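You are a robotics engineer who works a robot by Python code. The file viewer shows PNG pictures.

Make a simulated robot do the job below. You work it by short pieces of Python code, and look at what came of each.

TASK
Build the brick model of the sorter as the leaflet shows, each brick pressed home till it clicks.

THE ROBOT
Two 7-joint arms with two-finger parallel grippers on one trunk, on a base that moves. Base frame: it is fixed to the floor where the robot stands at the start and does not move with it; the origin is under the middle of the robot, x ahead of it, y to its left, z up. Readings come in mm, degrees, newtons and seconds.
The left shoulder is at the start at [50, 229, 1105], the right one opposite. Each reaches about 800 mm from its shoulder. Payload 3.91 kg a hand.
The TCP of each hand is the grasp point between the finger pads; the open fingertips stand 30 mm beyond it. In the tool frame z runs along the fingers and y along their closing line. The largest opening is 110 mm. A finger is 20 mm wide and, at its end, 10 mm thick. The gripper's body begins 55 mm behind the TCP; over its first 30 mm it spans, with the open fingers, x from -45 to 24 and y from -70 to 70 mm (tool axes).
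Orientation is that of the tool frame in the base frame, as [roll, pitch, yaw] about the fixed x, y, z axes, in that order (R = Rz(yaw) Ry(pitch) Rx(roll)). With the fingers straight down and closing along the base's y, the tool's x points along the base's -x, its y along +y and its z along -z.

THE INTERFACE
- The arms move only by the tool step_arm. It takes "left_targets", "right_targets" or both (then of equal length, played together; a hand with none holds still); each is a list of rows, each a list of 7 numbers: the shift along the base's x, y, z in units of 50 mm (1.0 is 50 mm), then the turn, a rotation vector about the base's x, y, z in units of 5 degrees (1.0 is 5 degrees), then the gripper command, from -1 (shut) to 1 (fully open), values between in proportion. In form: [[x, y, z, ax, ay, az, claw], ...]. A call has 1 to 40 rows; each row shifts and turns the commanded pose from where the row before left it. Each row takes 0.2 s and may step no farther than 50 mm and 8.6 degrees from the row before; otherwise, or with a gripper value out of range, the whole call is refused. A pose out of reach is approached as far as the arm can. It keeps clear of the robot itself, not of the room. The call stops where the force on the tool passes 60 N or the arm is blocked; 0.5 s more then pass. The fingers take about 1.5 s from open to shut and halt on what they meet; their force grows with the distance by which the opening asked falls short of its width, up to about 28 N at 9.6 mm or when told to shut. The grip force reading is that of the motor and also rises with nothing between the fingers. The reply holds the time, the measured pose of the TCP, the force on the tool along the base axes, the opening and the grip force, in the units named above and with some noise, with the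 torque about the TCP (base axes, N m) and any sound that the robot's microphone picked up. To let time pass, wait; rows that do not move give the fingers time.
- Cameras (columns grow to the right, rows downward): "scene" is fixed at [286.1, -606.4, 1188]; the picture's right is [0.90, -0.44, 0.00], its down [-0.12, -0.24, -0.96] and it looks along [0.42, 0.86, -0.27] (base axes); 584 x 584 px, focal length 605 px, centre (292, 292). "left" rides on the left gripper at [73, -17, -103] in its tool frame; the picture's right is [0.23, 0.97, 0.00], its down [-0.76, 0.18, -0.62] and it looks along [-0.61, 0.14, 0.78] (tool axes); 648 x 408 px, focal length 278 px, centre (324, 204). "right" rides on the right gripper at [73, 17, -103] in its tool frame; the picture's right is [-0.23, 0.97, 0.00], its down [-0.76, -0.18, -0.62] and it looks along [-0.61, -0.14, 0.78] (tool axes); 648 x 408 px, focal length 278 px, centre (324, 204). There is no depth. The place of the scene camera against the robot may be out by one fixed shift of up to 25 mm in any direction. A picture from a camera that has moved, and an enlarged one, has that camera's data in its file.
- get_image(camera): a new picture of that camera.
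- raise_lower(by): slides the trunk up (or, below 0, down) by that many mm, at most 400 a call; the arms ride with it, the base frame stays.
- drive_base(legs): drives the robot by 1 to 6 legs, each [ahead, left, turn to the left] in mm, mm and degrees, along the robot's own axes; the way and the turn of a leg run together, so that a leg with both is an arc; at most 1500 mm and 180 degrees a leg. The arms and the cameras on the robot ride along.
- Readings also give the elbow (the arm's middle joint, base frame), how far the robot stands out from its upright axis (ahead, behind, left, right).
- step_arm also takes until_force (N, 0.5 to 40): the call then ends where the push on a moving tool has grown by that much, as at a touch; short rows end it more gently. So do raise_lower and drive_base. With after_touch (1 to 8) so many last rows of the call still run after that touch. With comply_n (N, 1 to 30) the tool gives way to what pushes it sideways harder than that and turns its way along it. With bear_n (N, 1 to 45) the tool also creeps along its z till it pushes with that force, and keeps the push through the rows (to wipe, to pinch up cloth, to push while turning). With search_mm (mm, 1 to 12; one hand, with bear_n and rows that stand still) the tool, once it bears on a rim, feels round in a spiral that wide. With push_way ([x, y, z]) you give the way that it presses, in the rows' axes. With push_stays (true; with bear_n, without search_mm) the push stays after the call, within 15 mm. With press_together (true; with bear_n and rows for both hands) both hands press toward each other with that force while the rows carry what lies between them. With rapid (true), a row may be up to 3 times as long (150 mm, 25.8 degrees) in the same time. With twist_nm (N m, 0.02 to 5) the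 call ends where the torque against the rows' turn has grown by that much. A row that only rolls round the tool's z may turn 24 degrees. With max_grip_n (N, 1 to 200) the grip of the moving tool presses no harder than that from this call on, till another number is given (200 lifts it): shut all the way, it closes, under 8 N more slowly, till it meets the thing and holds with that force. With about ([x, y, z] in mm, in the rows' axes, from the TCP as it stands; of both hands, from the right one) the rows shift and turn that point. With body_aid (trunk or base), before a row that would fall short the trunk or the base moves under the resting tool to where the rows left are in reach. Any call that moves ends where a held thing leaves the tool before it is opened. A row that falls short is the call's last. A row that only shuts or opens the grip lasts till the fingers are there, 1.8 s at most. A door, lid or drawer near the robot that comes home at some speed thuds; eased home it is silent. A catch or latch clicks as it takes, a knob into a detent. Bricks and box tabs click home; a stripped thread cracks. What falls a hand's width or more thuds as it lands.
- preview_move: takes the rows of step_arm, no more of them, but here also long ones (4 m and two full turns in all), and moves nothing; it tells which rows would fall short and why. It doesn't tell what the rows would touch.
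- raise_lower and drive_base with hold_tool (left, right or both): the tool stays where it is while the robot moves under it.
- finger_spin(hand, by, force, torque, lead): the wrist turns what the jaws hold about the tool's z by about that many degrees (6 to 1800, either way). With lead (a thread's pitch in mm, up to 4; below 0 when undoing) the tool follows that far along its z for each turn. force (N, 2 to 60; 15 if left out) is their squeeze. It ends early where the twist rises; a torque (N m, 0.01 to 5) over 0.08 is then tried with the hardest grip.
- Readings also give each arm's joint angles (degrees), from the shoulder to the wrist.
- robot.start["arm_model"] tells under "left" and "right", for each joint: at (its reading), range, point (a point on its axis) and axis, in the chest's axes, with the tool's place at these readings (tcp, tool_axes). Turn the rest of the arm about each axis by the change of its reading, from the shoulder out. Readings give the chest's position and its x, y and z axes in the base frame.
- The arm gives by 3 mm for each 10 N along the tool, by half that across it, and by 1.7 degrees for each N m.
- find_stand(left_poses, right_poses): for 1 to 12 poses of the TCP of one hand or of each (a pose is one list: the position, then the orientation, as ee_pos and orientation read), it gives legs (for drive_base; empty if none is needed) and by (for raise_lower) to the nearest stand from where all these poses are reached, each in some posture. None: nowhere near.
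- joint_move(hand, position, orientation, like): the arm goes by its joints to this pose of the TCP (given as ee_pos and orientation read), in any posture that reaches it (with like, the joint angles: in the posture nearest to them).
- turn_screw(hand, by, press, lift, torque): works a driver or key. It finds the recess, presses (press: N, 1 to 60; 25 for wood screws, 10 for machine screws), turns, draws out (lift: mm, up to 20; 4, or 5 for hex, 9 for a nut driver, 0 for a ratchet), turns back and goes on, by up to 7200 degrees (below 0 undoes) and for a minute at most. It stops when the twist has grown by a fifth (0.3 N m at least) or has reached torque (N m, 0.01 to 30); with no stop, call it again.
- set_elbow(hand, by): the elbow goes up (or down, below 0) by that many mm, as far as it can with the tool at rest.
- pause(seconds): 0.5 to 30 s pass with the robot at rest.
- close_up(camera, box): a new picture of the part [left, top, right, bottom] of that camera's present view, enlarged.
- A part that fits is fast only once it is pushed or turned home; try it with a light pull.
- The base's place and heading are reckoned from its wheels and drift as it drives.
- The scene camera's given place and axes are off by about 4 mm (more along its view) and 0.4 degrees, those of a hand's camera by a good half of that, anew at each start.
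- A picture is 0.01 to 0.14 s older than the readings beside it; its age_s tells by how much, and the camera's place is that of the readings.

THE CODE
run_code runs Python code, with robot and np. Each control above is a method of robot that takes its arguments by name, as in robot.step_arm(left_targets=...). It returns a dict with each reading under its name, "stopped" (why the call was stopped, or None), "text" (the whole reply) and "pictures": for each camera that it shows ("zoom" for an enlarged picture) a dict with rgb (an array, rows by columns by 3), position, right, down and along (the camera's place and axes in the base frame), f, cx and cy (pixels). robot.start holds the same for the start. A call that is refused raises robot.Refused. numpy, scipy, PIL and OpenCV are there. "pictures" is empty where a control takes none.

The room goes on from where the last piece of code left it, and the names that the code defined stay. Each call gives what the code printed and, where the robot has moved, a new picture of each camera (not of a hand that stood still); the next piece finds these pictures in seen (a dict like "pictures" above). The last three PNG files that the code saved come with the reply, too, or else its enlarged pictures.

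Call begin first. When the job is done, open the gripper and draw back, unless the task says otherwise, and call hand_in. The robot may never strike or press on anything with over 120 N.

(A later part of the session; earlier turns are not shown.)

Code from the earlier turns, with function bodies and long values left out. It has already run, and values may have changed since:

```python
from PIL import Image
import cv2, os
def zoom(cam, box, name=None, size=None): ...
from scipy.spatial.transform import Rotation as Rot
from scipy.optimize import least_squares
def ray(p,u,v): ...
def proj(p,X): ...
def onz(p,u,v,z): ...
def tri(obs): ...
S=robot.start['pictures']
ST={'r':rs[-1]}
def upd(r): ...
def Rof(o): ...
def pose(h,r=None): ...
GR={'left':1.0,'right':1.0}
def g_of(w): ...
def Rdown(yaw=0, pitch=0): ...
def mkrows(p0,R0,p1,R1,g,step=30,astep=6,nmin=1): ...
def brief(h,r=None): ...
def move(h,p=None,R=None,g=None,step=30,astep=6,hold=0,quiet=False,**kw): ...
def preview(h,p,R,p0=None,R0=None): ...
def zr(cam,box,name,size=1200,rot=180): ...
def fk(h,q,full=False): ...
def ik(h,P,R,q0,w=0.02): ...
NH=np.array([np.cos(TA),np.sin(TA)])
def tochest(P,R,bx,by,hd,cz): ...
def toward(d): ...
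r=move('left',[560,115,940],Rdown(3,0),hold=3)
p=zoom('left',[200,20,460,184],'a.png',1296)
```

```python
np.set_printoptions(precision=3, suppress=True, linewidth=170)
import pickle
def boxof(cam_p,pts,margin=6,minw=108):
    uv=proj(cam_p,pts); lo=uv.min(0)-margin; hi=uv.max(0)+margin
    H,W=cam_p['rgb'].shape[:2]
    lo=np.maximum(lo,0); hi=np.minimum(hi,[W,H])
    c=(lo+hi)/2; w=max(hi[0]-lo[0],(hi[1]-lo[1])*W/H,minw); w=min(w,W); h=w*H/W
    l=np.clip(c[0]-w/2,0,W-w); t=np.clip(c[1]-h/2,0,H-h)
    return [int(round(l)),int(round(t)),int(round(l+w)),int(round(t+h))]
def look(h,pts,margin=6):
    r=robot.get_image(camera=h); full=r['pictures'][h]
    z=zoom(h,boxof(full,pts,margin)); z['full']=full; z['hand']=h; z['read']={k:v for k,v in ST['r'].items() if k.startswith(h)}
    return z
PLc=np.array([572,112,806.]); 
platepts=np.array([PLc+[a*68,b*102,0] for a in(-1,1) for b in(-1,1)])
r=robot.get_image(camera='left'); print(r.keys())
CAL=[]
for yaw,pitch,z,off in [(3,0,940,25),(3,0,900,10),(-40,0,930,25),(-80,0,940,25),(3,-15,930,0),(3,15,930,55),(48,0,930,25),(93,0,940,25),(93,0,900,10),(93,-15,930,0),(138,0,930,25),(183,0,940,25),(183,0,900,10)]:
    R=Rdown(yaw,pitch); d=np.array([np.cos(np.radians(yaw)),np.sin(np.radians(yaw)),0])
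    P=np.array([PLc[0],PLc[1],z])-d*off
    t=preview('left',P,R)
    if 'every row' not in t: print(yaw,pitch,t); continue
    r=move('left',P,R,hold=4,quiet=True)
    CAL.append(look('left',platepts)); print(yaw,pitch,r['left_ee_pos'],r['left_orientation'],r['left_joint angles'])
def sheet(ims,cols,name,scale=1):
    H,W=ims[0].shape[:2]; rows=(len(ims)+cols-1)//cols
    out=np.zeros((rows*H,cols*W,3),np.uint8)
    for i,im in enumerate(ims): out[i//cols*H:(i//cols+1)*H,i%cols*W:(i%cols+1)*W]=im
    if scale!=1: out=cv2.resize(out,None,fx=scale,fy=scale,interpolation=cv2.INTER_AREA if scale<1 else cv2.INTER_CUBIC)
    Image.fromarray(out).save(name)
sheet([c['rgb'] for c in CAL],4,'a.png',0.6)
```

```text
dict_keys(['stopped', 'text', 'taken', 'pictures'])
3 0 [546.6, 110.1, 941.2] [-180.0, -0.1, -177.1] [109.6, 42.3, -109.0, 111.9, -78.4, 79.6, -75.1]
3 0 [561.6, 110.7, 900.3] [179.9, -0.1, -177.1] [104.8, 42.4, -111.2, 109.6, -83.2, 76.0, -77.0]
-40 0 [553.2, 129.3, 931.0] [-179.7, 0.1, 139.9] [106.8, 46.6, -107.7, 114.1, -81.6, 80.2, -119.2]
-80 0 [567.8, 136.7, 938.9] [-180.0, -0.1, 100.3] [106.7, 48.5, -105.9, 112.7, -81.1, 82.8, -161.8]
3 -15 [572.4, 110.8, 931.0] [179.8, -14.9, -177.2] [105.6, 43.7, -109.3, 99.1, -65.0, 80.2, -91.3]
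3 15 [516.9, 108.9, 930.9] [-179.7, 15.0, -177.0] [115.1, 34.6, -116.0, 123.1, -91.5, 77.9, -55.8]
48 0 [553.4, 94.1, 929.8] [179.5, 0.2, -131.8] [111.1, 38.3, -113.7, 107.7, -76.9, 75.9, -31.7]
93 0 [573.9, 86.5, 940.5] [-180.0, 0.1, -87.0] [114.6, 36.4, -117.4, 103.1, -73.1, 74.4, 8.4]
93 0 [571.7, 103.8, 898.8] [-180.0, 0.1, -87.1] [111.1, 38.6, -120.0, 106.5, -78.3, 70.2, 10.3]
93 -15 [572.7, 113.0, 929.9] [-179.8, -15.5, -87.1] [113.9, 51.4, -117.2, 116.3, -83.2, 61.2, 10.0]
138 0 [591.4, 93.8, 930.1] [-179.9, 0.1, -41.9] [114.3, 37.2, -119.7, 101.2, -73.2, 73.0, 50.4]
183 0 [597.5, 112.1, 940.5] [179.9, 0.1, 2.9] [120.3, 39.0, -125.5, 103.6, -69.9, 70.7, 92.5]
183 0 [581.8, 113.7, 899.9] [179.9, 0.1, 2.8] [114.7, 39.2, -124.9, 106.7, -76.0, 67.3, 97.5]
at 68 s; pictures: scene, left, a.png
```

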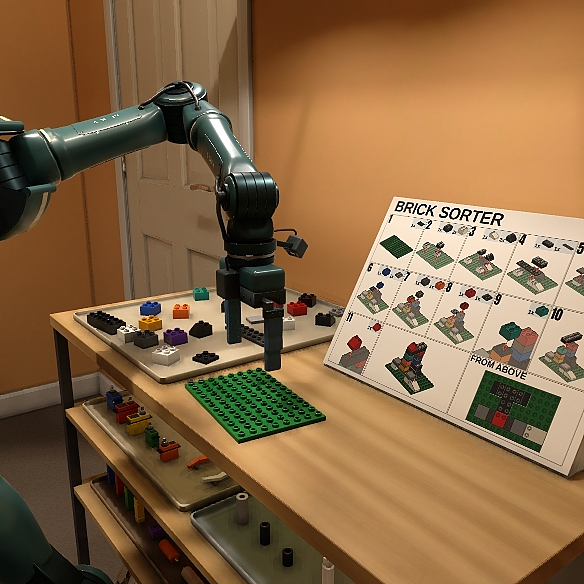

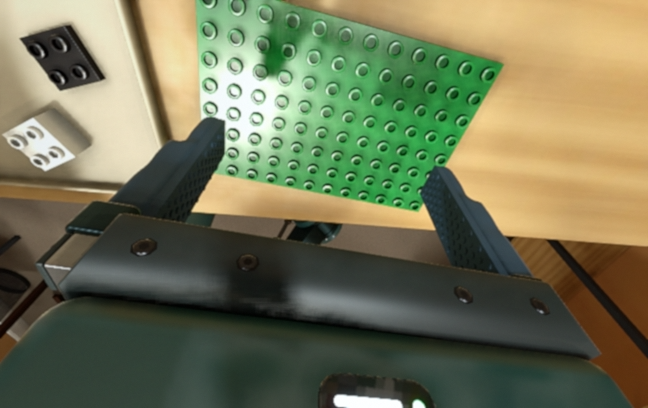

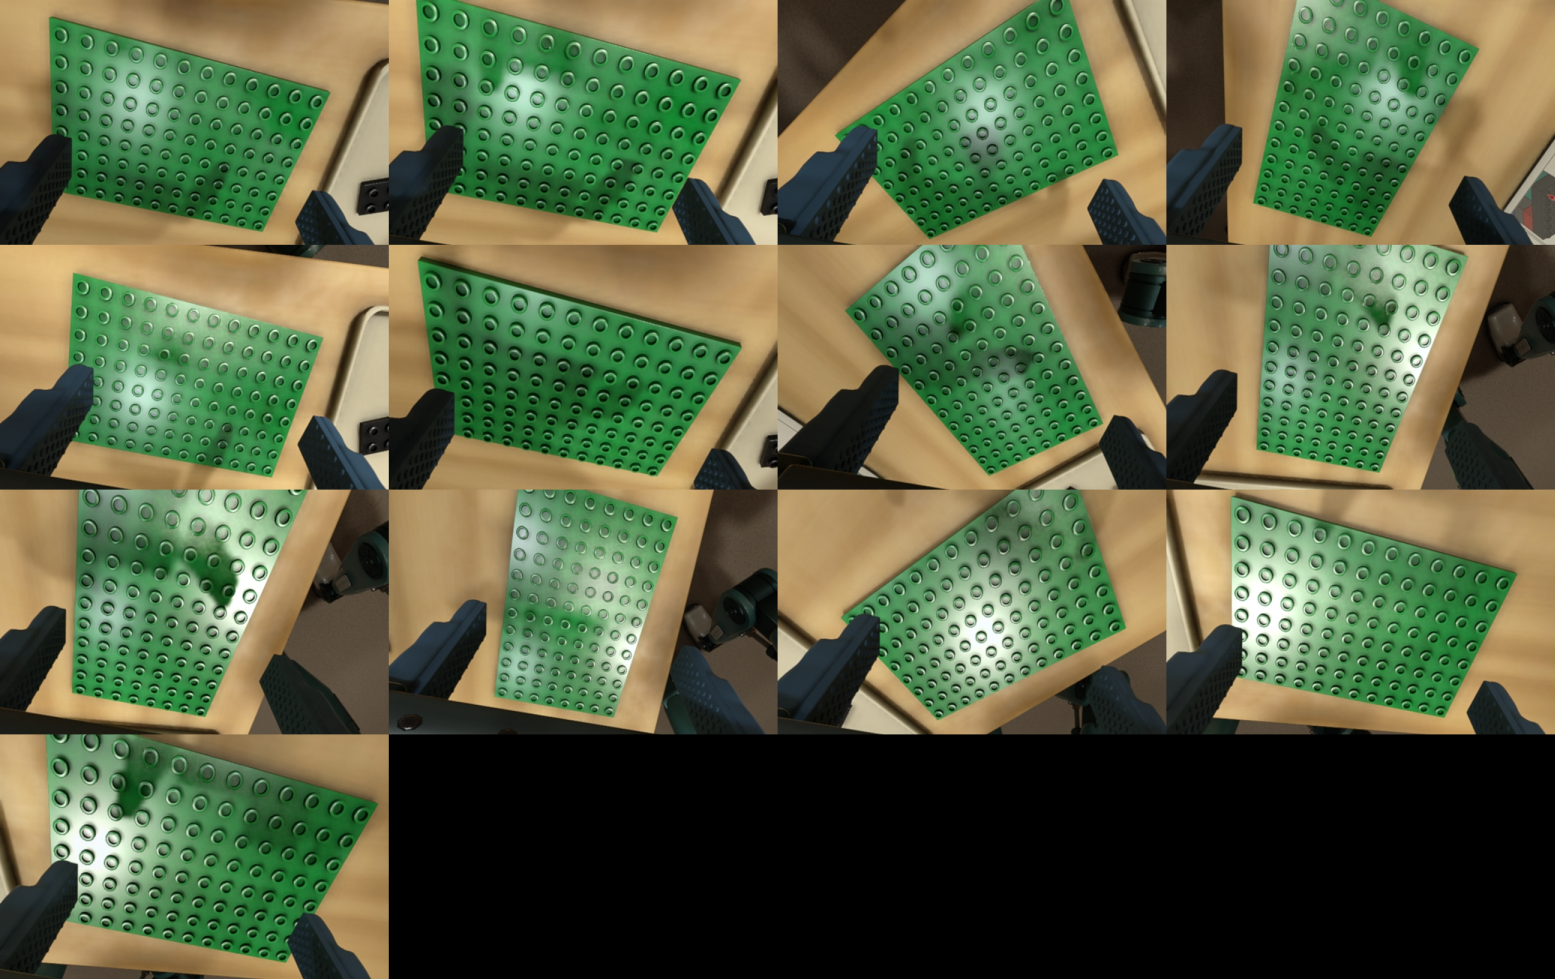

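```python
from scipy import ndimage as ndi
HE={'left':np.zeros(6),'right':np.zeros(6),'scene':np.zeros(6)}
def corr(p,he=None):
    he=HE[p.get('hand','scene')] if he is None else he
    C=np.array([p['right'],p['down'],p['along']]).T
    U,_,Vt=np.linalg.svd(C); C=U@Vt
    q=dict(p); q['position']=np.array(p['position'])+C@he[:3]
    C2=C@Rot.from_rotvec(np.radians(he[3:6])).as_matrix()
    q['right'],q['down'],q['along']=C2.T; q['hand']='none'
    return q
HE['none']=np.zeros(6)
def Tof(v): # x,y,z,yaw[,rx,ry]
    R=Rot.from_euler('z',v[3],degrees=True)
    if len(v)>4: R=Rot.from_rotvec(np.radians([v[4],v[5],0]))*R
    return R.as_matrix(),np.array(v[:3],float)
PA,PB=63.9,95.9
def plate_sil(c,v,th=6.4,step=2.0):
    R,t=Tof(v); co=R.T@(c['position']-t); P=[];T=[];N=[]
    for n,a,b in (((1,0),PA,PB),((-1,0),PA,PB),((0,1),PB,PA),((0,-1),PB,PA)):
        n=np.array([*n,0.]); tt=np.array([-n[1],n[0],0])
        low=(co@n>a)
        for s in np.arange(-b+3,b-3,step):
            P.append(n*a+tt*s+[0,0,-1.0 if low else 0]);T.append(tt);N.append(n)
    return np.array(P),np.array(T),np.array(N)
def occl_mask(p,uv):
    # gripper (fully open) region in the full picture
    f=p['full']; u=(uv[:,0]-p['cx'])/p['f']*f['f']+f['cx']; v=(uv[:,1]-p['cy'])/p['f']*f['f']+f['cy']
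    m=(v>225+(u-125)*0.155-14)|((u<230)&(v>112)&(v>112+(200-u)*0.7))|((u>415)&(v>160)&(v>160+(u-450)*0.7))
    return m
def find_plate_edges(p,v,rng,th=6.4):
    c=corr(p); P,T,N=plate_sil(c,v); R,t=Tof(v); Q=P*[1,1,th]
    X=Q@R.T+t; uv=proj(c,X); tv=proj(c,X+T@R.T*0.5)-uv; tv/=np.linalg.norm(tv,axis=1)[:,None]
    nv=np.c_[tv[:,1],-tv[:,0]]; sg=np.sign(((proj(c,X+N@R.T*0.5)-uv)*nv).sum(1)); nv*=sg[:,None]
    im=p['rgb'].astype(float); ch=(im[...,0]-im[...,1])
    s=np.arange(-rng,rng+.01,0.25); H,W=ch.shape
    ok=(uv[:,0]>rng+2)&(uv[:,0]<W-rng-2)&(uv[:,1]>rng+2)&(uv[:,1]<H-rng-2)&~occl_mask(p,uv)
    prof=0
    for k in (-1.5,0,1.5):
        pts=uv[:,None,:]+nv[:,None,:]*s[None,:,None]+tv[:,None,:]*k
        prof=prof+ndi.map_coordinates(ch,[pts[...,1]-0.5,pts[...,0]-0.5],order=1,mode='nearest')/3
    g=ndi.gaussian_filter1d(prof,4,axis=1,order=1); i=g.argmax(1); ok&=(i>1)&(i<len(s)-2)&(g.max(1)>1.0)
    return P[ok],(uv+nv*s[i][:,None])[ok],nv[ok]
def res_plate(c,v,ob,th=6.4,bias=0):
    P,uv,nv=ob; R,t=Tof(v); return ((proj(c,(P*[1,1,th])@R.T+t)-uv)*nv).sum(1)+bias
OB=[]
for p in CAL:
    v=np.array([572,112,806,3.])
    for rng in (30,15,6,4):
        ob=find_plate_edges(p,v,rng); c=corr(p)
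        s=least_squares(lambda v:res_plate(c,v,ob),v,loss='cauchy',f_scale=max(0.5,rng/8)); v=s.x
    OB.append(ob); print(v,len(ob[0]),np.median(abs(s.fun)))
def fcal(x,sep=False):
    rr=[res_plate(corr(p,x[:6]),x[6:12],ob,x[12],x[13]) for p,ob in zip(CAL,OB)]
    return rr if sep else np.concatenate(rr)
s=least_squares(fcal,np.r_[np.zeros(6),572,112,806,3,0,0,6.4,0],loss='soft_l1',f_scale=0.5)
print(s.x,[round(float(np.sqrt(np.median(r**2))),2) for r in fcal(s.x,True)])
```

```text
[575.922 110.882 804.497   2.739] 273 0.20738249592445873
[574.775 111.494 805.706   2.934] 238 0.34418197782928406
[578.771 109.999 804.71    2.837] 261 0.2197775970157886
[580.101 108.789 806.076   2.785] 274 0.23025379043523508
[574.999 112.112 806.359   2.82 ] 258 0.014498775518727833
[574.589 111.885 804.748   2.939] 278 0.18817574485111171
[571.188 108.303 805.857   2.671] 244 0.22698915260256874
[570.991 105.508 806.435   2.793] 243 0.24696673297332233
[572.086 105.726 804.869   2.794] 225 0.25825532179397975
[569.742 106.333 805.534   2.787] 275 0.24307390314304514
[573.286 102.849 805.158   2.842] 257 0.010054096306944083
[576.414 101.945 805.28    2.771] 274 0.12055005871187402
[576.206 102.478 804.804   2.67 ] 218 0.23329922276173576
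[ -0.724  -2.152   1.197  -0.104  -1.277   1.229 575.454 106.608 802.273   1.054   0.017  -0.123   4.327   0.784] [1.91, 0.36, 1.42, 0.33, 0.62, 0.63, 0.68, 0.47, 0.96, 1.08, 0.65, 0.18, 0.48]
at 68 s; pictures: none, as the robot has not moved
```

```python
for yaw,pitch,P in [(183,0,[600,60,960]),(183,0,[600,170,960]),(93,0,[620,80,960]),(93,0,[520,80,960]),(93,0,[570,20,960]),(3,0,[550,50,960]),(3,0,[550,180,960]),(3,0,[490,112,960]),(3,0,[547,112,940]),(3,0,[562,112,900]),(3,0,[562,112,880])]:
    R=Rdown(yaw,pitch)
    t=preview('left',P,R)
    if 'every row' not in t: print(yaw,pitch,t); continue
    r=move('left',P,R,hold=5,quiet=True)
    CAL.append(look('left',platepts)); print(yaw,pitch,r['left_ee_pos'],r['left_orientation'],r['chest position'])
    p=CAL[-1]; v=np.array([574,108,805.5,2.8])
    for rng in (30,15,6,4):
        ob=find_plate_edges(p,v,rng); c=corr(p)
        s=least_squares(lambda v:res_plate(c,v,ob),v,loss='cauchy',f_scale=max(0.5,rng/8)); v=s.x
    OB.append(ob); print('   ',v,len(ob[0]),np.median(abs(s.fun)))
s=least_squares(fcal,np.r_[np.zeros(6),572,112,806,3,0,0,6.4,0],loss='soft_l1',f_scale=0.5)
print(s.x,[round(float(np.sqrt(np.median(r**2))),2) for r in fcal(s.x,True)])
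xc=s.x
for p,ob in zip(CAL,OB):
    c=corr(p,xc[:6]); s=least_squares(lambda v:res_plate(c,np.r_[v,xc[10:12]],ob,xc[12],xc[13]),xc[6:10],loss='cauchy',f_scale=0.5)
    print(p['read']['left_orientation'],s.x-xc[6:10],np.median(abs(s.fun)).round(2))
```

```text
183 0 [598.1, 57.8, 959.3] [179.9, 0.0, 3.3] [113.2, 223.1, 1105.6]
    [575.525 100.749 805.46    2.805] 246 0.20931112406820207
183 0 [600.1, 170.7, 960.4] [-179.7, -0.3, 2.9] [113.2, 223.2, 1105.6]
    [575.106 102.716 804.31    2.698] 271 0.17866605333377147
93 0 [621.7, 81.5, 960.3] [180.0, 0.2, -86.6] [114.6, 223.6, 1107.0]
    [570.289 107.218 805.568   2.767] 284 0.23888521447258293
93 0 [518.8, 80.3, 961.0] [179.9, -0.2, -86.9] [114.9, 223.7, 1106.1]
    [570.68  107.014 805.348   2.783] 180 0.008915565873300422
93 0 [568.8, 20.1, 960.6] [-180.0, 0.4, -87.2] [114.9, 223.7, 1106.1]
    [569.025 107.979 805.623   2.872] 308 0.21650999391932835
3 0 [551.8, 50.5, 959.4] [179.9, -0.1, -176.9] [113.8, 224.2, 1104.8]
    [576.336 111.752 805.201   2.75 ] 274 0.17084940384637104
3 0 [549.7, 179.1, 960.2] [-179.8, -0.1, -177.4] [113.8, 224.3, 1104.5]
    [576.469 111.621 804.933   2.748] 235 0.21564846448827735
3 0 [489.3, 112.2, 960.3] [-179.9, 0.0, -177.0] [114.5, 224.1, 1106.2]
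    [575.275 110.692 805.564   2.75 ] 249 0.1112276097913441
3 0 [549.8, 112.4, 936.8] [179.8, 0.1, -176.9] [114.5, 224.1, 1106.2]
    [574.847 112.953 805.456   2.744] 272 0.25025421013717397
3 0 [559.9, 111.4, 903.2] [-180.0, -0.2, -177.0] [113.6, 223.5, 1101.2]
    [574.359 111.932 805.819   2.797] 243 0.27979861199055767
3 0 [562.5, 111.8, 879.1] [-180.0, -0.2, -177.0] [113.6, 223.5, 1101.2]
    [574.431 110.594 805.248   2.876] 224 0.24646634365776637
[ -2.504   0.488   2.423   0.56   -0.524   0.07  575.414 106.886 802.907   2.429  -0.212  -0.007   4.275  -0.255] [2.09, 0.68, 1.18, 0.55, 0.59, 0.78, 0.95, 0.56, 1.91, 1.53, 1.21, 1.19, 0.6, 0.64, 1.83, 0.47, 0.36, 1.74, 2.07, 1.48, 0.8, 1.01, 0.56, 0.61]
[-180.0, -0.1, -177.1] [ 1.076 -1.211 -1.612 -0.036] 0.28
[179.9, -0.1, -177.1] [ 0.327 -0.231 -0.266  0.141] 0.15
[-179.7, 0.1, 139.9] [ 0.611 -0.725 -0.809 -0.03 ] 0.13
[-180.0, -0.1, 100.3] [ 0.046  0.626  0.27  -0.066] 0.28
[179.8, -14.9, -177.2] [-0.281  0.33   0.912  0.172] 0.17
[-179.7, 15.0, -177.0] [-0.286  0.207 -0.113  0.063] 0.2
[179.5, 0.2, -131.8] [-0.425 -1.46   0.688  0.019] 0.17
[-180.0, 0.1, -87.0] [ 0.324 -0.697  1.238 -0.045] 0.25
[-180.0, 0.1, -87.1] [ 0.966 -0.447  0.001  0.022] 0.27
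[-179.8, -15.5, -87.1] [-0.917 -0.406  0.215  0.106] 0.2
[-179.9, 0.1, -41.9] [ 0.685 -0.104 -0.183  0.07 ] 0.17
[179.9, 0.1, 2.9] [0.506 0.534 0.462 0.077] 0.3
[179.9, 0.1, 2.8] [-0.165  0.046 -0.05  -0.063] 0.4
[179.9, 0.0, 3.3] [ 0.049 -1.002  1.125  0.05 ] 0.28
[-179.7, -0.3, 2.9] [-0.89   0.733 -0.617 -0.008] 0.25
[180.0, 0.2, -86.6] [-0.146  1.243 -0.168 -0.076] 0.24
[179.9, -0.2, -86.9] [ 0.132 -0.414  1.252 -0.017] 0.06
[-180.0, 0.4, -87.2] [-0.961  1.145  0.096  0.111] 0.24
[179.9, -0.1, -176.9] [ 1.6   -0.051 -0.299 -0.001] 0.16
[-179.8, -0.1, -177.4] [ 0.882 -0.135  0.485 -0.047] 0.25
[-179.9, 0.0, -177.0] [-0.506 -1.973  0.732  0.026] 0.18
[179.8, 0.1, -176.9] [ 0.087  1.957 -1.114 -0.082] 0.14
[-180.0, -0.2, -177.0] [-0.096  0.084 -0.374  0.012] 0.14
[-180.0, -0.2, -177.0] [ 0.123 -0.976 -0.607  0.106] 0.21
at 92 s; pictures: scene, left, 152_zoom.png, 156_zoom.png, 160_zoom.png
```

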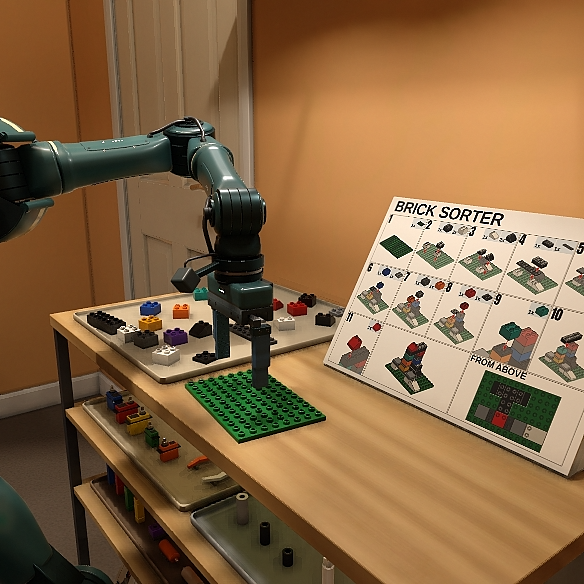

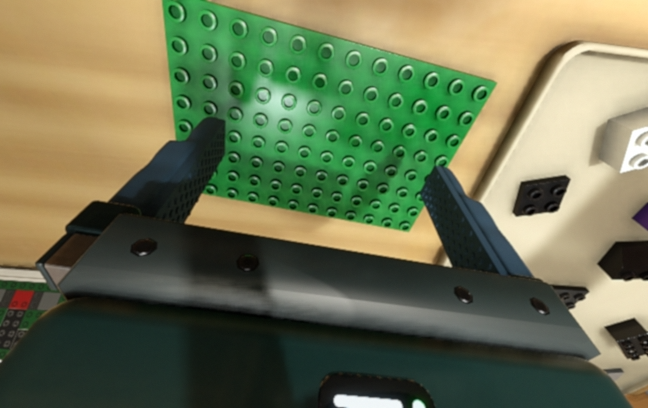

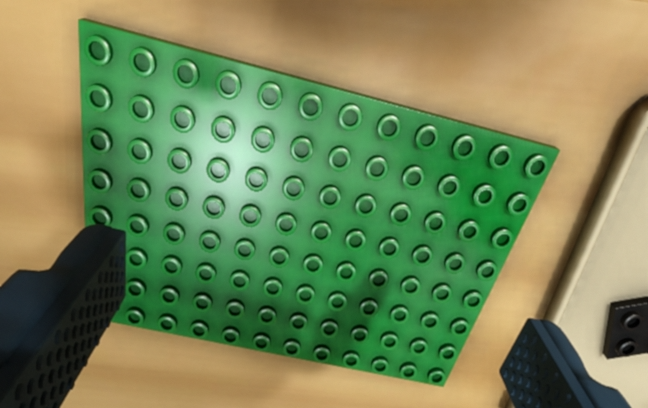

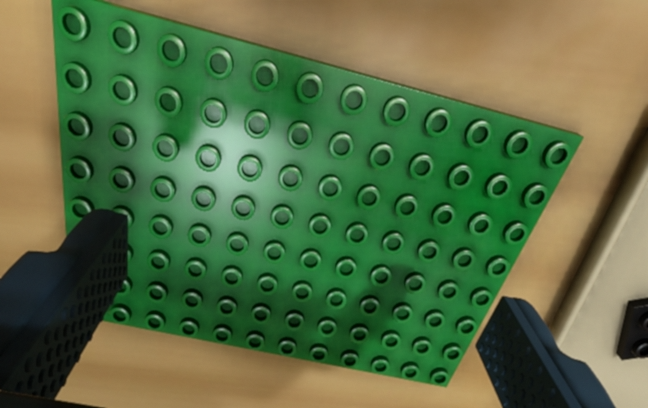

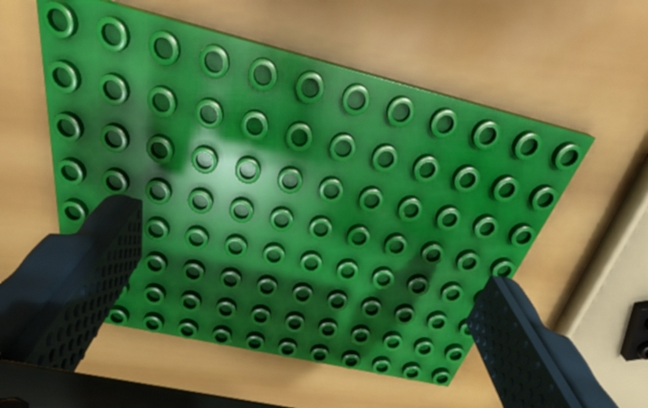

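```python
HE['left']=xc[:6].copy()
PLV=xc[6:10].copy()
def rel(h,d,rv=(0,0,0),n=1,hold=3,**kw):
    rows=[list(np.array(d,float)/50/n)+list(np.array(rv,float)/5/n)+[GR[h]]]*n+[[0]*6+[GR[h]]]*hold
    return upd(robot.step_arm(**{h+'_targets':rows},**kw))
def fit_plate(p,v=None,full6=False):
    v=PLV.copy() if v is None else v
    for rng in (15,6,4):
        ob=find_plate_edges(p,v,rng,4.3); c=corr(p)
        s=least_squares(lambda v:res_plate(c,v,ob,4.3,-0.25),v,loss='cauchy',f_scale=max(0.5,rng/8)); v=s.x
    return v
cum=np.zeros(3); first=None
for d in [(0,0,0),(0,0,0),(0,0,-10),(0,0,-10),(0,0,10),(0,0,10),(1,0,0),(1,0,0),(-2,0,0),(0,1,0),(0,1,0),(0,-2,0),(.3,0,0),(.3,0,0),(0,.3,0),(0,0,-20),(0,0,20),(0,0,-20),(0,0,20)]:
    r=rel('left',d,n=2); cum+=d
    p=look('left',platepts); v=fit_plate(p)
    rd=np.array(r['left_ee_pos']); true=rd-(v[:3]-PLV[:3])
    if first is None: first=true.copy()
    print(d,'true-cmd',(true-first-cum).round(2),'read-cmd',(rd-first-cum).round(2),r['left_orientation'],'yaw',v[3].round(2),r['chest position'])
Image.fromarray(p['rgb']).save('a.png')
```

```text
(0, 0, 0) true-cmd [0. 0. 0.] read-cmd [ 0.09 -1.14 -0.7 ] [-180.0, -0.2, -177.0] yaw 2.57 [113.6, 223.5, 1101.2]
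(0, 0, 0) true-cmd [-0.02 -0.13 -0.03] read-cmd [ 0.09 -1.24 -0.7 ] [-180.0, -0.2, -177.0] yaw 2.58 [113.6, 223.5, 1101.2]
(0, 0, -10) true-cmd [-790.21  374.11  825.58] read-cmd [-0.91 -0.74 -0.9 ] [-180.0, -0.2, -177.0] yaw 4.18 [113.6, 223.5, 1101.2]
(0, 0, -10) true-cmd [-1224.51   833.97  1279.55] read-cmd [-0.41 -0.14 -0.1 ] [-180.0, -0.2, -177.0] yaw 137.26 [113.6, 223.5, 1101.2]
(0, 0, 10) true-cmd [-43789.58  21007.29  46046.6 ] read-cmd [-1.41 -1.34 -1.  ] [-180.0, -0.2, -177.0] yaw 98.9 [113.6, 223.5, 1101.2]
(0, 0, 10) true-cmd [-992.94  470.62 1113.75] read-cmd [-1.41 -0.24  0.8 ] [-180.0, -0.2, -177.0] yaw -50.61 [114.1, 223.9, 1105.6]
(1, 0, 0) true-cmd [-15265.58   8174.7   18696.48] read-cmd [-1.41 -0.64  0.5 ] [-180.0, -0.2, -177.0] yaw -89.91 [114.2, 223.9, 1105.6]
(1, 0, 0) true-cmd [ 134.93  -70.94 -166.11] read-cmd [-1.21 -1.24  0.1 ] [-180.0, -0.2, -177.0] yaw 1.79 [114.2, 223.9, 1105.6]
(-2, 0, 0) true-cmd [-132522.92   63017.09  148146.2 ] read-cmd [-0.61 -1.04 -1.3 ] [-180.0, -0.2, -177.0] yaw 55.52 [114.2, 223.9, 1105.6]
(0, 1, 0) true-cmd [-53967.24  26129.15  60604.48] read-cmd [ 0.19 -1.24 -0.6 ] [-180.0, -0.2, -177.0] yaw 11.36 [114.2, 223.9, 1105.6]
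(0, 1, 0) true-cmd [-48330.15  23903.72  54256.99] read-cmd [ 0.59 -0.64 -0.5 ] [-180.0, -0.2, -177.0] yaw -34.59 [114.2, 223.9, 1105.6]
(0, -2, 0) true-cmd [-21005.23  11139.01  26115.89] read-cmd [ 0.69 -2.24 -0.4 ] [-180.0, -0.2, -177.0] yaw 16.74 [114.2, 223.9, 1105.6]
(0.3, 0, 0) true-cmd [ 157.17  -79.75 -186.4 ] read-cmd [ 0.49 -2.14 -0.3 ] [-180.0, -0.2, -177.0] yaw 2.3 [114.2, 223.9, 1105.6]
(0.3, 0, 0) true-cmd [ 150.69  -76.75 -179.07] read-cmd [ 0.19 -2.14 -0.4 ] [-180.0, -0.2, -177.0] yaw 2.16 [114.2, 223.9, 1105.6]
(0, 0.3, 0) true-cmd [ 139.3   -64.71 -160.55] read-cmd [-0.41 -1.14 -1.3 ] [-180.0, -0.2, -177.0] yaw 6.21 [114.2, 223.9, 1105.6]
(0, 0, -20) true-cmd [-10282.86   4940.89  10159.53] read-cmd [-1.51 -1.74  0.3 ] [-180.0, -0.2, -177.0] yaw 18.0 [114.2, 223.9, 1105.6]
(0, 0, 20) true-cmd [  10.27  111.06 -174.72] read-cmd [-1.31 -0.84 -0.1 ] [-180.0, -0.2, -177.0] yaw 182.51 [114.2, 223.9, 1105.6]
(0, 0, -20) true-cmd [ 139.13  -70.84 -147.99] read-cmd [-0.31 -0.94 -0.8 ] [-180.0, -0.2, -177.0] yaw 2.48 [114.2, 223.9, 1105.6]
(0, 0, 20) true-cmd [-264.95  241.67  134.1 ] read-cmd [-0.81 -1.94 -1.2 ] [-180.0, -0.2, -177.0] yaw 181.79 [114.2, 223.9, 1105.6]
at 113 s; pictures: scene, a.png
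```

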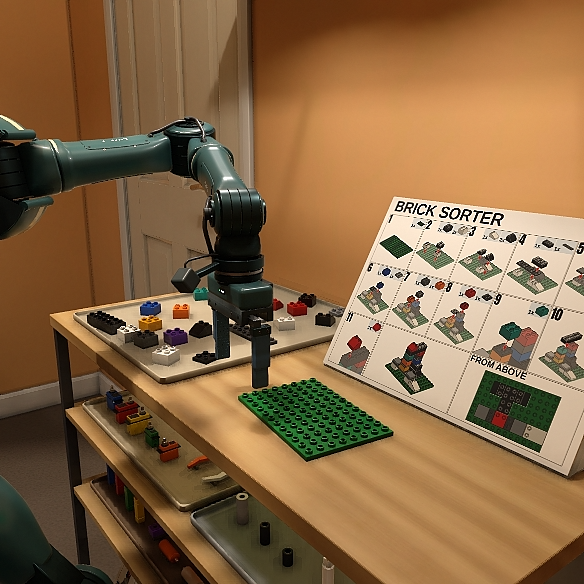

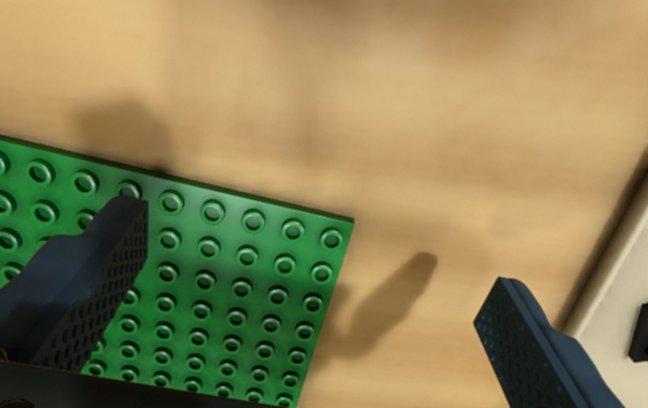

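```python
import glob
fs=sorted(glob.glob('*_zoom.png'))[-20:]; print(fs)
sheet([np.array(Image.open(f).convert('RGB')) for f in fs[:12]],4,'a.png',0.55)
print(ST['r']['text'])
print(sorted(os.listdir('.'))[-110:-70])
```

```text
[]
Traceback (most recent call last):
  File "code25", line 4, in <module>
    sheet([np.array(Image.open(f).convert('RGB')) for f in fs[:12]],4,'a.png',0.55)
    ~~~~~^^^^^^^^^^^^^^^^^^^^^^^^^^^^^^^^^^^^^^^^^^^^^^^^^^^^^^^^^^^^^^^^^^^^^^^^^^
  File "code21", line 27, in sheet
    H,W=ims[0].shape[:2]; rows=(len(ims)+cols-1)//cols
        ~~~^^^
IndexError: list index out of range
at 113 s; pictures: none, as the robot has not moved
```

```python
print(ST['r']['text'])
a=S['scene']['rgb'].astype(float); r=robot.get_image(camera='scene'); b=r['pictures']['scene']['rgb'].astype(float)
d=np.clip(abs(a-b).sum(2)*2,0,255).astype(np.uint8)
Image.fromarray(d[250:520,30:450]).resize((1260,810)).save('a.png')
p=zoom('scene',[220,330,420,480],'b.png',900)
print(os.listdir('.'))
```

```text
t: 113.0
left_ee_pos: [562.2, 111.3, 878.7]
left_orientation: [-180.0, -0.2, -177.0]
left_contact_force: [0.1, 0.4, -0.2]
left_mean force: [-0.07, 0.36, 0.19]
left_moment: [-0.01, 0.01, 0.0]
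left_gripper_width: 110.1
left_grip_force: 0.0
left_joint angles: [100.1, 43.1, -109.6, 109.5, -86.9, 75.5, -76.4]
left_elbow: [596.5, 400.7, 1144.0]
right_ee_pos: [223.4, -105.1, 1100.4]
right_orientation: [-179.9, -0.1, 144.2]
right_contact_force: [0.4, -0.2, 0.6]
right_mean force: [0.05, 0.19, -0.24]
right_moment: [-0.01, 0.03, 0.0]
right_gripper_width: 110.1
right_grip_force: 0.1
right_joint angles: [141.0, 56.9, -104.0, 129.5, -50.6, 95.8, -108.8]
right_elbow: [-27.0, -263.5, 1249.9]
left joints allow a turn about the tool's z of: [90.0, -250.0]
trunk travel left (down, up): [-326.0, 177.0]
robot x, y, heading: [116.3, 225.5, -35.7]
stands out: [483.0, 295.0, 494.0, 541.0]
chest position: [114.2, 223.9, 1105.6]
chest axes: [[0.8111, -0.5849, 0.0], [0.5849, 0.8111, 0.0], [0.0, 0.0, 1.0]]
['now.json', '.link', '.new', 'a.png', '.mark', 'c.png', '.shown', 'printed.txt', 'pics', 'b.png']
at 113 s; pictures: a.png, b.png
```

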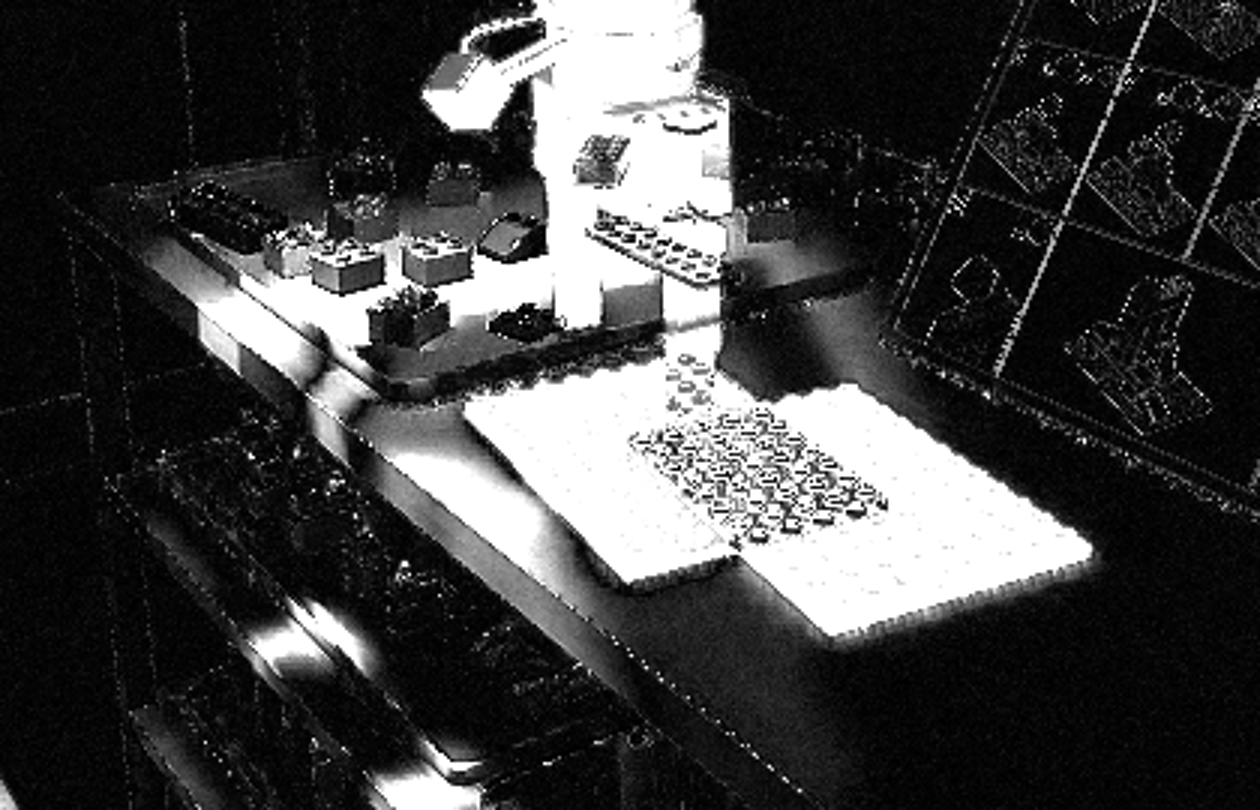

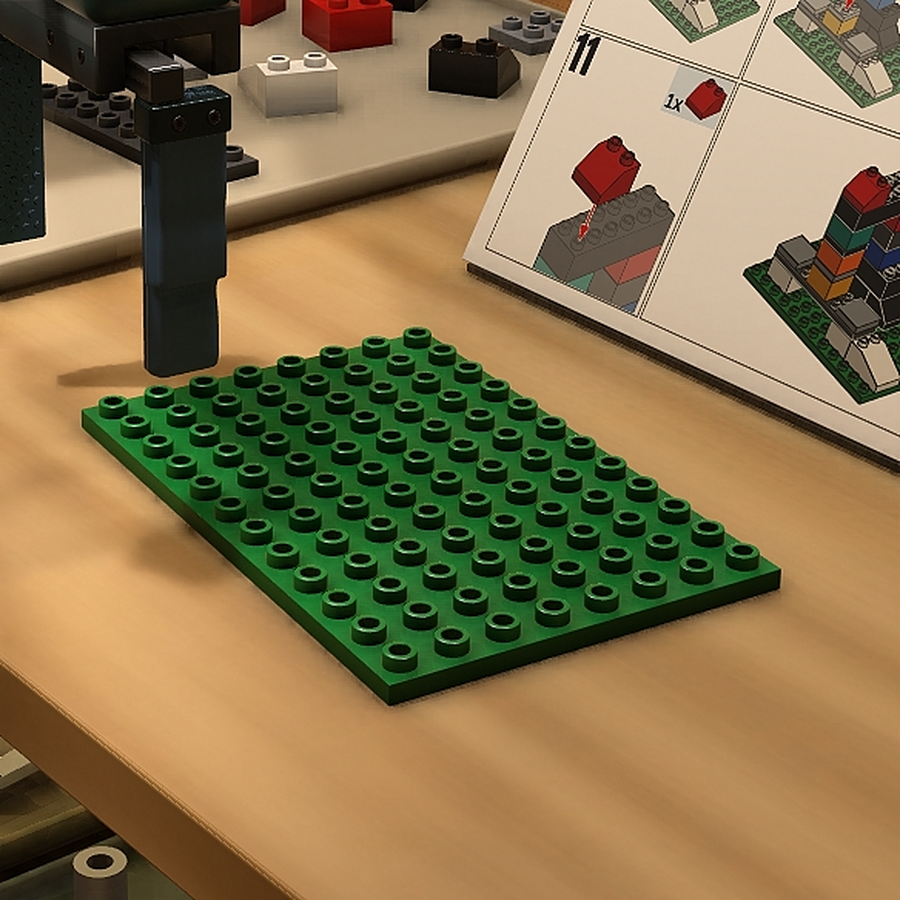

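```python
fs=sorted(glob.glob('pics/*_zoom.png'))[-21:]; print(fs)
sheet([np.array(Image.open(f).convert('RGB')) for f in fs[:8]],4,'a.png',0.55)
```

```text
['pics/160_zoom.png', 'pics/164_zoom.png', 'pics/167_zoom.png', 'pics/170_zoom.png', 'pics/173_zoom.png', 'pics/176_zoom.png', 'pics/179_zoom.png', 'pics/182_zoom.png', 'pics/185_zoom.png', 'pics/188_zoom.png', 'pics/191_zoom.png', 'pics/194_zoom.png', 'pics/197_zoom.png', 'pics/200_zoom.png', 'pics/203_zoom.png', 'pics/206_zoom.png', 'pics/209_zoom.png', 'pics/212_zoom.png', 'pics/215_zoom.png', 'pics/218_zoom.png', 'pics/221_zoom.png']
at 113 s; pictures: a.png
```

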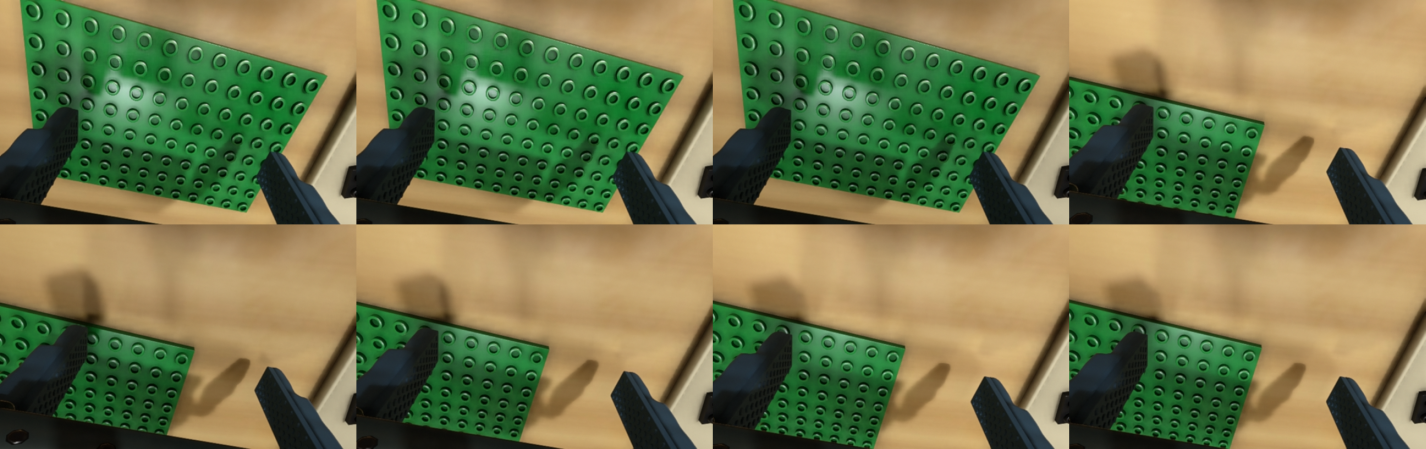

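```python
r=move('left',[605,20,940],Rdown(3,0),hold=4)
def platepts_(v): 
    R,t=Tof(v); return np.array([[a*68,b*100,0] for a in(-1,1) for b in(-1,1)])@R.T+t
v=np.array([628,18,803,2.]); p=look('left',platepts_(v),20)
def fit_plate(p,v=None,rngs=(15,6,4)):
    v=PLV.copy() if v is None else v.copy(); v0=v.copy()
    for rng in rngs:
        ob=find_plate_edges(p,v,rng,4.3); c=corr(p)
        s=least_squares(lambda v:np.r_[res_plate(c,v,ob,4.3,-0.25),(v[2]-v0[2])*0.3],v,loss='cauchy',f_scale=max(0.5,rng/8)); v=s.x
    return v,len(ob[0]),np.median(abs(s.fun))
print(fit_plate(p,v,(40,25,15,6,4)))
PLV=fit_plate(p,v,(40,25,15,6,4))[0]
def draw_pts(im,uv,col=(255,0,0),sc=1):
    for u,v in uv:
        if abs(u)<1e4 and abs(v)<1e4: cv2.circle(im,(int((u*sc-0.5)*16),int((v*sc-0.5)*16)),12,col,-1,cv2.LINE_AA,4)
c=corr(p); P,T,N=plate_sil(c,PLV); R,t=Tof(PLV); im=cv2.resize(p['rgb'],None,fx=2,fy=2); draw_pts(im,proj(c,(P*[1,1,4.3])@R.T+t),sc=2); Image.fromarray(im).save('a.png')
```

```text
left p=[604.3, 19.9, 941.5] o=[179.8, 0.6, -176.8] F=[0.1, 0.03, 0.18] M=[-0.02, -0.02, -0.01] w=110.1 gf=0.1 left joints allow a turn about the tool's z of=[80.0, -270.0]
(array([631.279,  33.028, 801.592,   2.239]), 267, np.float64(0.20904588548096753))
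at 115 s; pictures: scene, left, a.png
```

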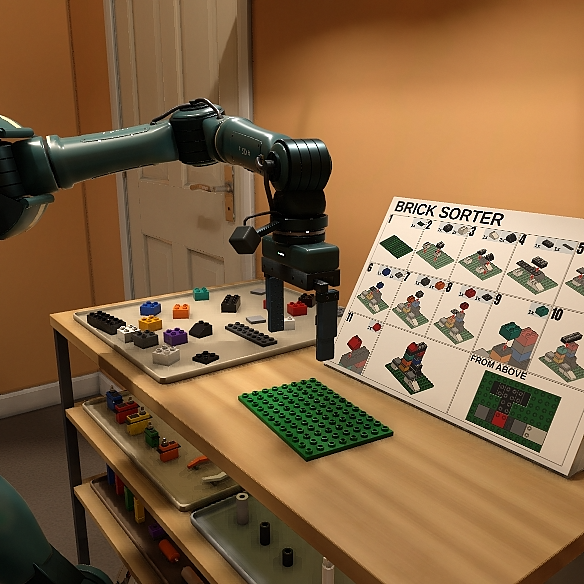

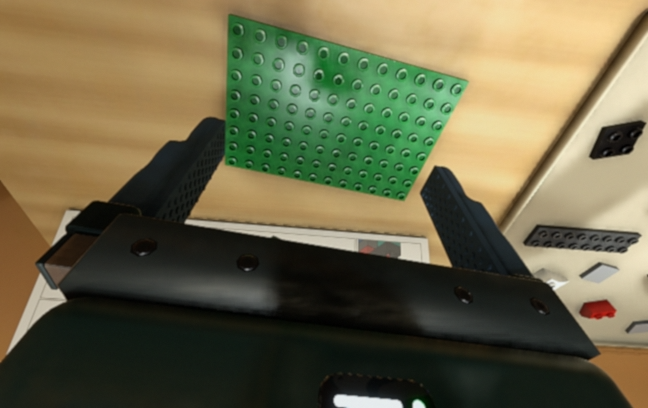

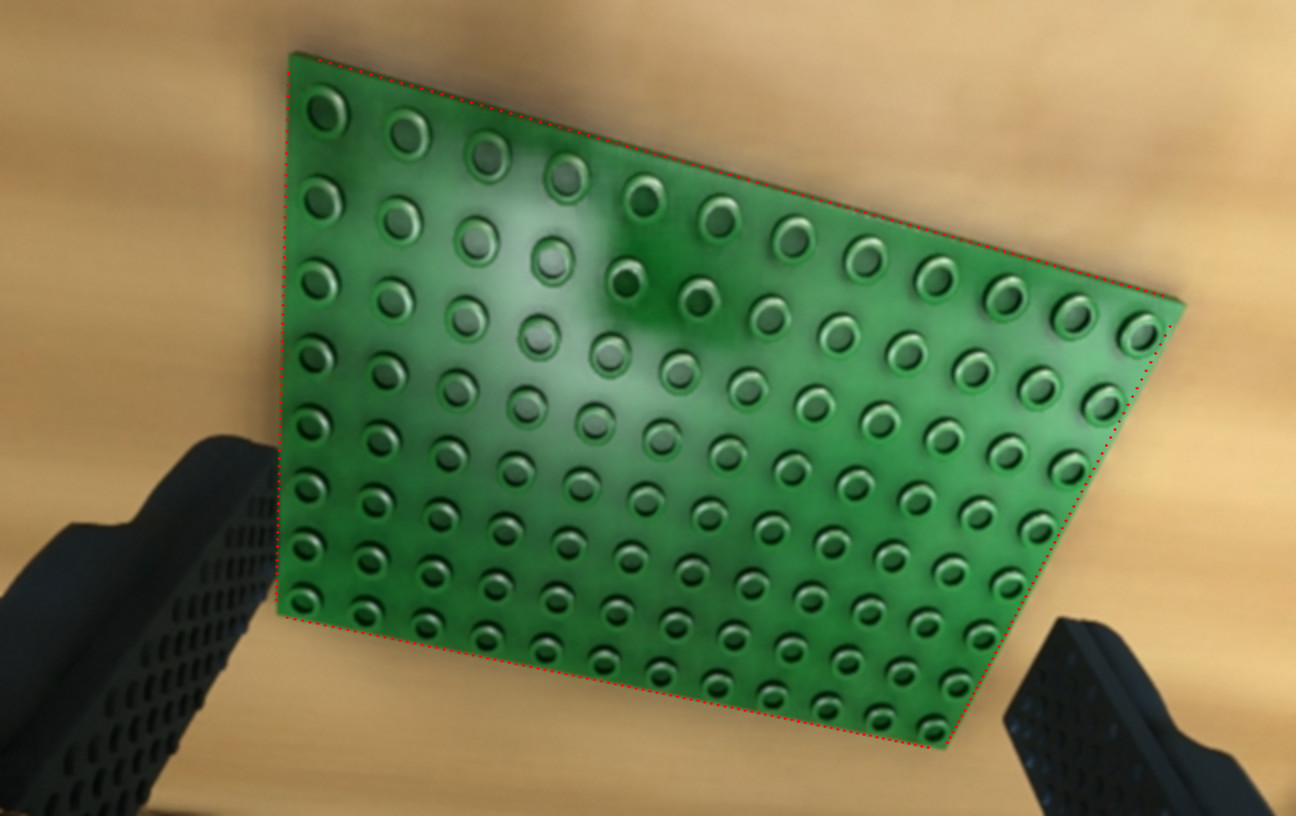

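```python
r=move('left',[612,33,905],Rdown(2.3,0),hold=4)
cum=np.zeros(3); first=None
for d in [(0,0,0),(0,0,0),(0,0,-10),(0,0,-10),(0,0,10),(0,0,10),(1,0,0),(1,0,0),(-2,0,0),(0,1,0),(0,1,0),(0,-2,0),(.3,0,0),(.3,0,0),(0,.3,0),(0,0,-20),(0,0,20),(0,0,-20),(0,0,20)]:
    r=rel('left',d,n=2); cum+=d
    p=look('left',platepts_(PLV)); v,n,e=fit_plate(p)
    if abs(v-PLV).max()>10: print('lost',v); break
    rd=np.array(r['left_ee_pos']); true=rd-(v[:3]-PLV[:3])
    if first is None: first=true.copy()
    print(d,'true-cmd',(true-first-cum).round(2),'read-cmd',(rd-first-cum).round(2),r['left_orientation'],'yaw',v[3].round(2),r['chest position'],n,e.round(2))
Image.fromarray(p['rgb']).save('a.png')
```

```text
left p=[612.8, 32.4, 904.7] o=[179.9, -0.3, -177.9] F=[-0.36, 0.23, -0.18] M=[-0.02, 0.02, 0.02] w=110.1 gf=0.1 left joints allow a turn about the tool's z of=[80.0, -270.0]
(0, 0, 0) true-cmd [0. 0. 0.] read-cmd [-0.46 -1.26  0.52] [179.9, -0.3, -177.9] yaw 2.22 [114.2, 223.9, 1105.2] 246 0.2
(0, 0, 0) true-cmd [ 0.15  0.02 -0.09] read-cmd [-0.36 -1.26  0.42] [179.9, -0.3, -177.9] yaw 2.23 [114.2, 223.9, 1105.2] 246 0.21
(0, 0, -10) true-cmd [-0.6   1.23 -1.05] read-cmd [-1.36 -0.76 -0.08] [179.9, -0.3, -177.9] yaw 2.31 [114.2, 223.9, 1105.3] 240 0.17
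(0, 0, -10) true-cmd [ 0.03  0.74 -0.07] read-cmd [-0.46 -0.16  0.62] [179.9, -0.3, -177.9] yaw 2.22 [114.2, 223.9, 1105.2] 234 0.17
(0, 0, 10) true-cmd [-1.75 -0.44  0.79] read-cmd [-1.16 -0.66  0.82] [179.9, -0.4, -177.9] yaw 2.39 [114.2, 223.9, 1105.2] 240 0.17
(0, 0, 10) true-cmd [ 0.03  3.29 -2.92] read-cmd [-0.26  1.64 -0.98] [179.9, -0.3, -177.9] yaw 2.25 [114.2, 223.9, 1105.2] 248 0.21
(1, 0, 0) true-cmd [-0.95  3.37 -3.03] read-cmd [-1.16  1.74 -1.08] [179.9, -0.3, -177.9] yaw 2.26 [114.2, 223.9, 1105.2] 248 0.22
(1, 0, 0) true-cmd [ 1.88  0.33 -2.33] read-cmd [ 0.54  0.84 -1.78] [179.9, -0.3, -177.9] yaw 2.36 [114.2, 223.9, 1105.2] 247 0.18
(-2, 0, 0) true-cmd [-0.62  0.93 -0.89] read-cmd [-0.66  0.34  0.42] [179.9, -0.3, -177.9] yaw 2.25 [114.2, 223.9, 1105.2] 248 0.24
(0, 1, 0) true-cmd [-0.99  0.12 -1.4 ] read-cmd [-0.96 -0.06  0.42] [179.9, -0.3, -177.9] yaw 2.22 [114.2, 223.9, 1105.2] 250 0.2
(0, 1, 0) true-cmd [ 1.04  2.49 -0.25] read-cmd [ 0.34  0.44 -0.58] [179.9, -0.3, -177.9] yaw 2.33 [114.2, 223.9, 1105.2] 251 0.2
(0, -2, 0) true-cmd [ 2.03  0.51 -1.6 ] read-cmd [ 0.64  0.14 -0.48] [179.9, -0.3, -177.9] yaw 2.28 [114.2, 223.9, 1105.2] 247 0.21
(0.3, 0, 0) true-cmd [-1.96  0.12 -0.52] read-cmd [-1.26 -1.76  0.12] [179.9, -0.4, -177.8] yaw 2.27 [114.2, 223.9, 1105.2] 247 0.2
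(0.3, 0, 0) true-cmd [-1.23  0.87 -0.91] read-cmd [-1.46 -0.16  0.02] [179.9, -0.3, -178.0] yaw 2.25 [114.2, 223.9, 1105.2] 248 0.23
(0, 0.3, 0) true-cmd [-1.15  0.59 -0.89] read-cmd [-1.36 -0.46  0.02] [179.9, -0.3, -178.0] yaw 2.25 [114.2, 223.9, 1105.2] 248 0.22
(0, 0, -20) true-cmd [ 0.29  0.86 -1.07] read-cmd [ 0.74 -0.66 -0.18] [179.9, -0.3, -178.0] yaw 2.32 [114.2, 223.9, 1105.2] 233 0.18
(0, 0, 20) true-cmd [-0.59  1.88 -0.03] read-cmd [0.24 0.44 0.82] [179.9, -0.3, -178.0] yaw 2.3 [115.0, 223.0, 1107.7] 249 0.22
(0, 0, -20) true-cmd [-1.09  0.79 -1.77] read-cmd [-0.76 -0.56 -1.28] [179.8, -0.3, -177.8] yaw 2.27 [115.0, 223.0, 1107.7] 234 0.19
(0, 0, 20) true-cmd [0.18 1.76 0.53] read-cmd [ 0.44 -0.36  1.32] [179.9, -0.3, -177.9] yaw 2.25 [115.0, 223.0, 1107.7] 250 0.19
at 137 s; pictures: scene, left, a.png
```

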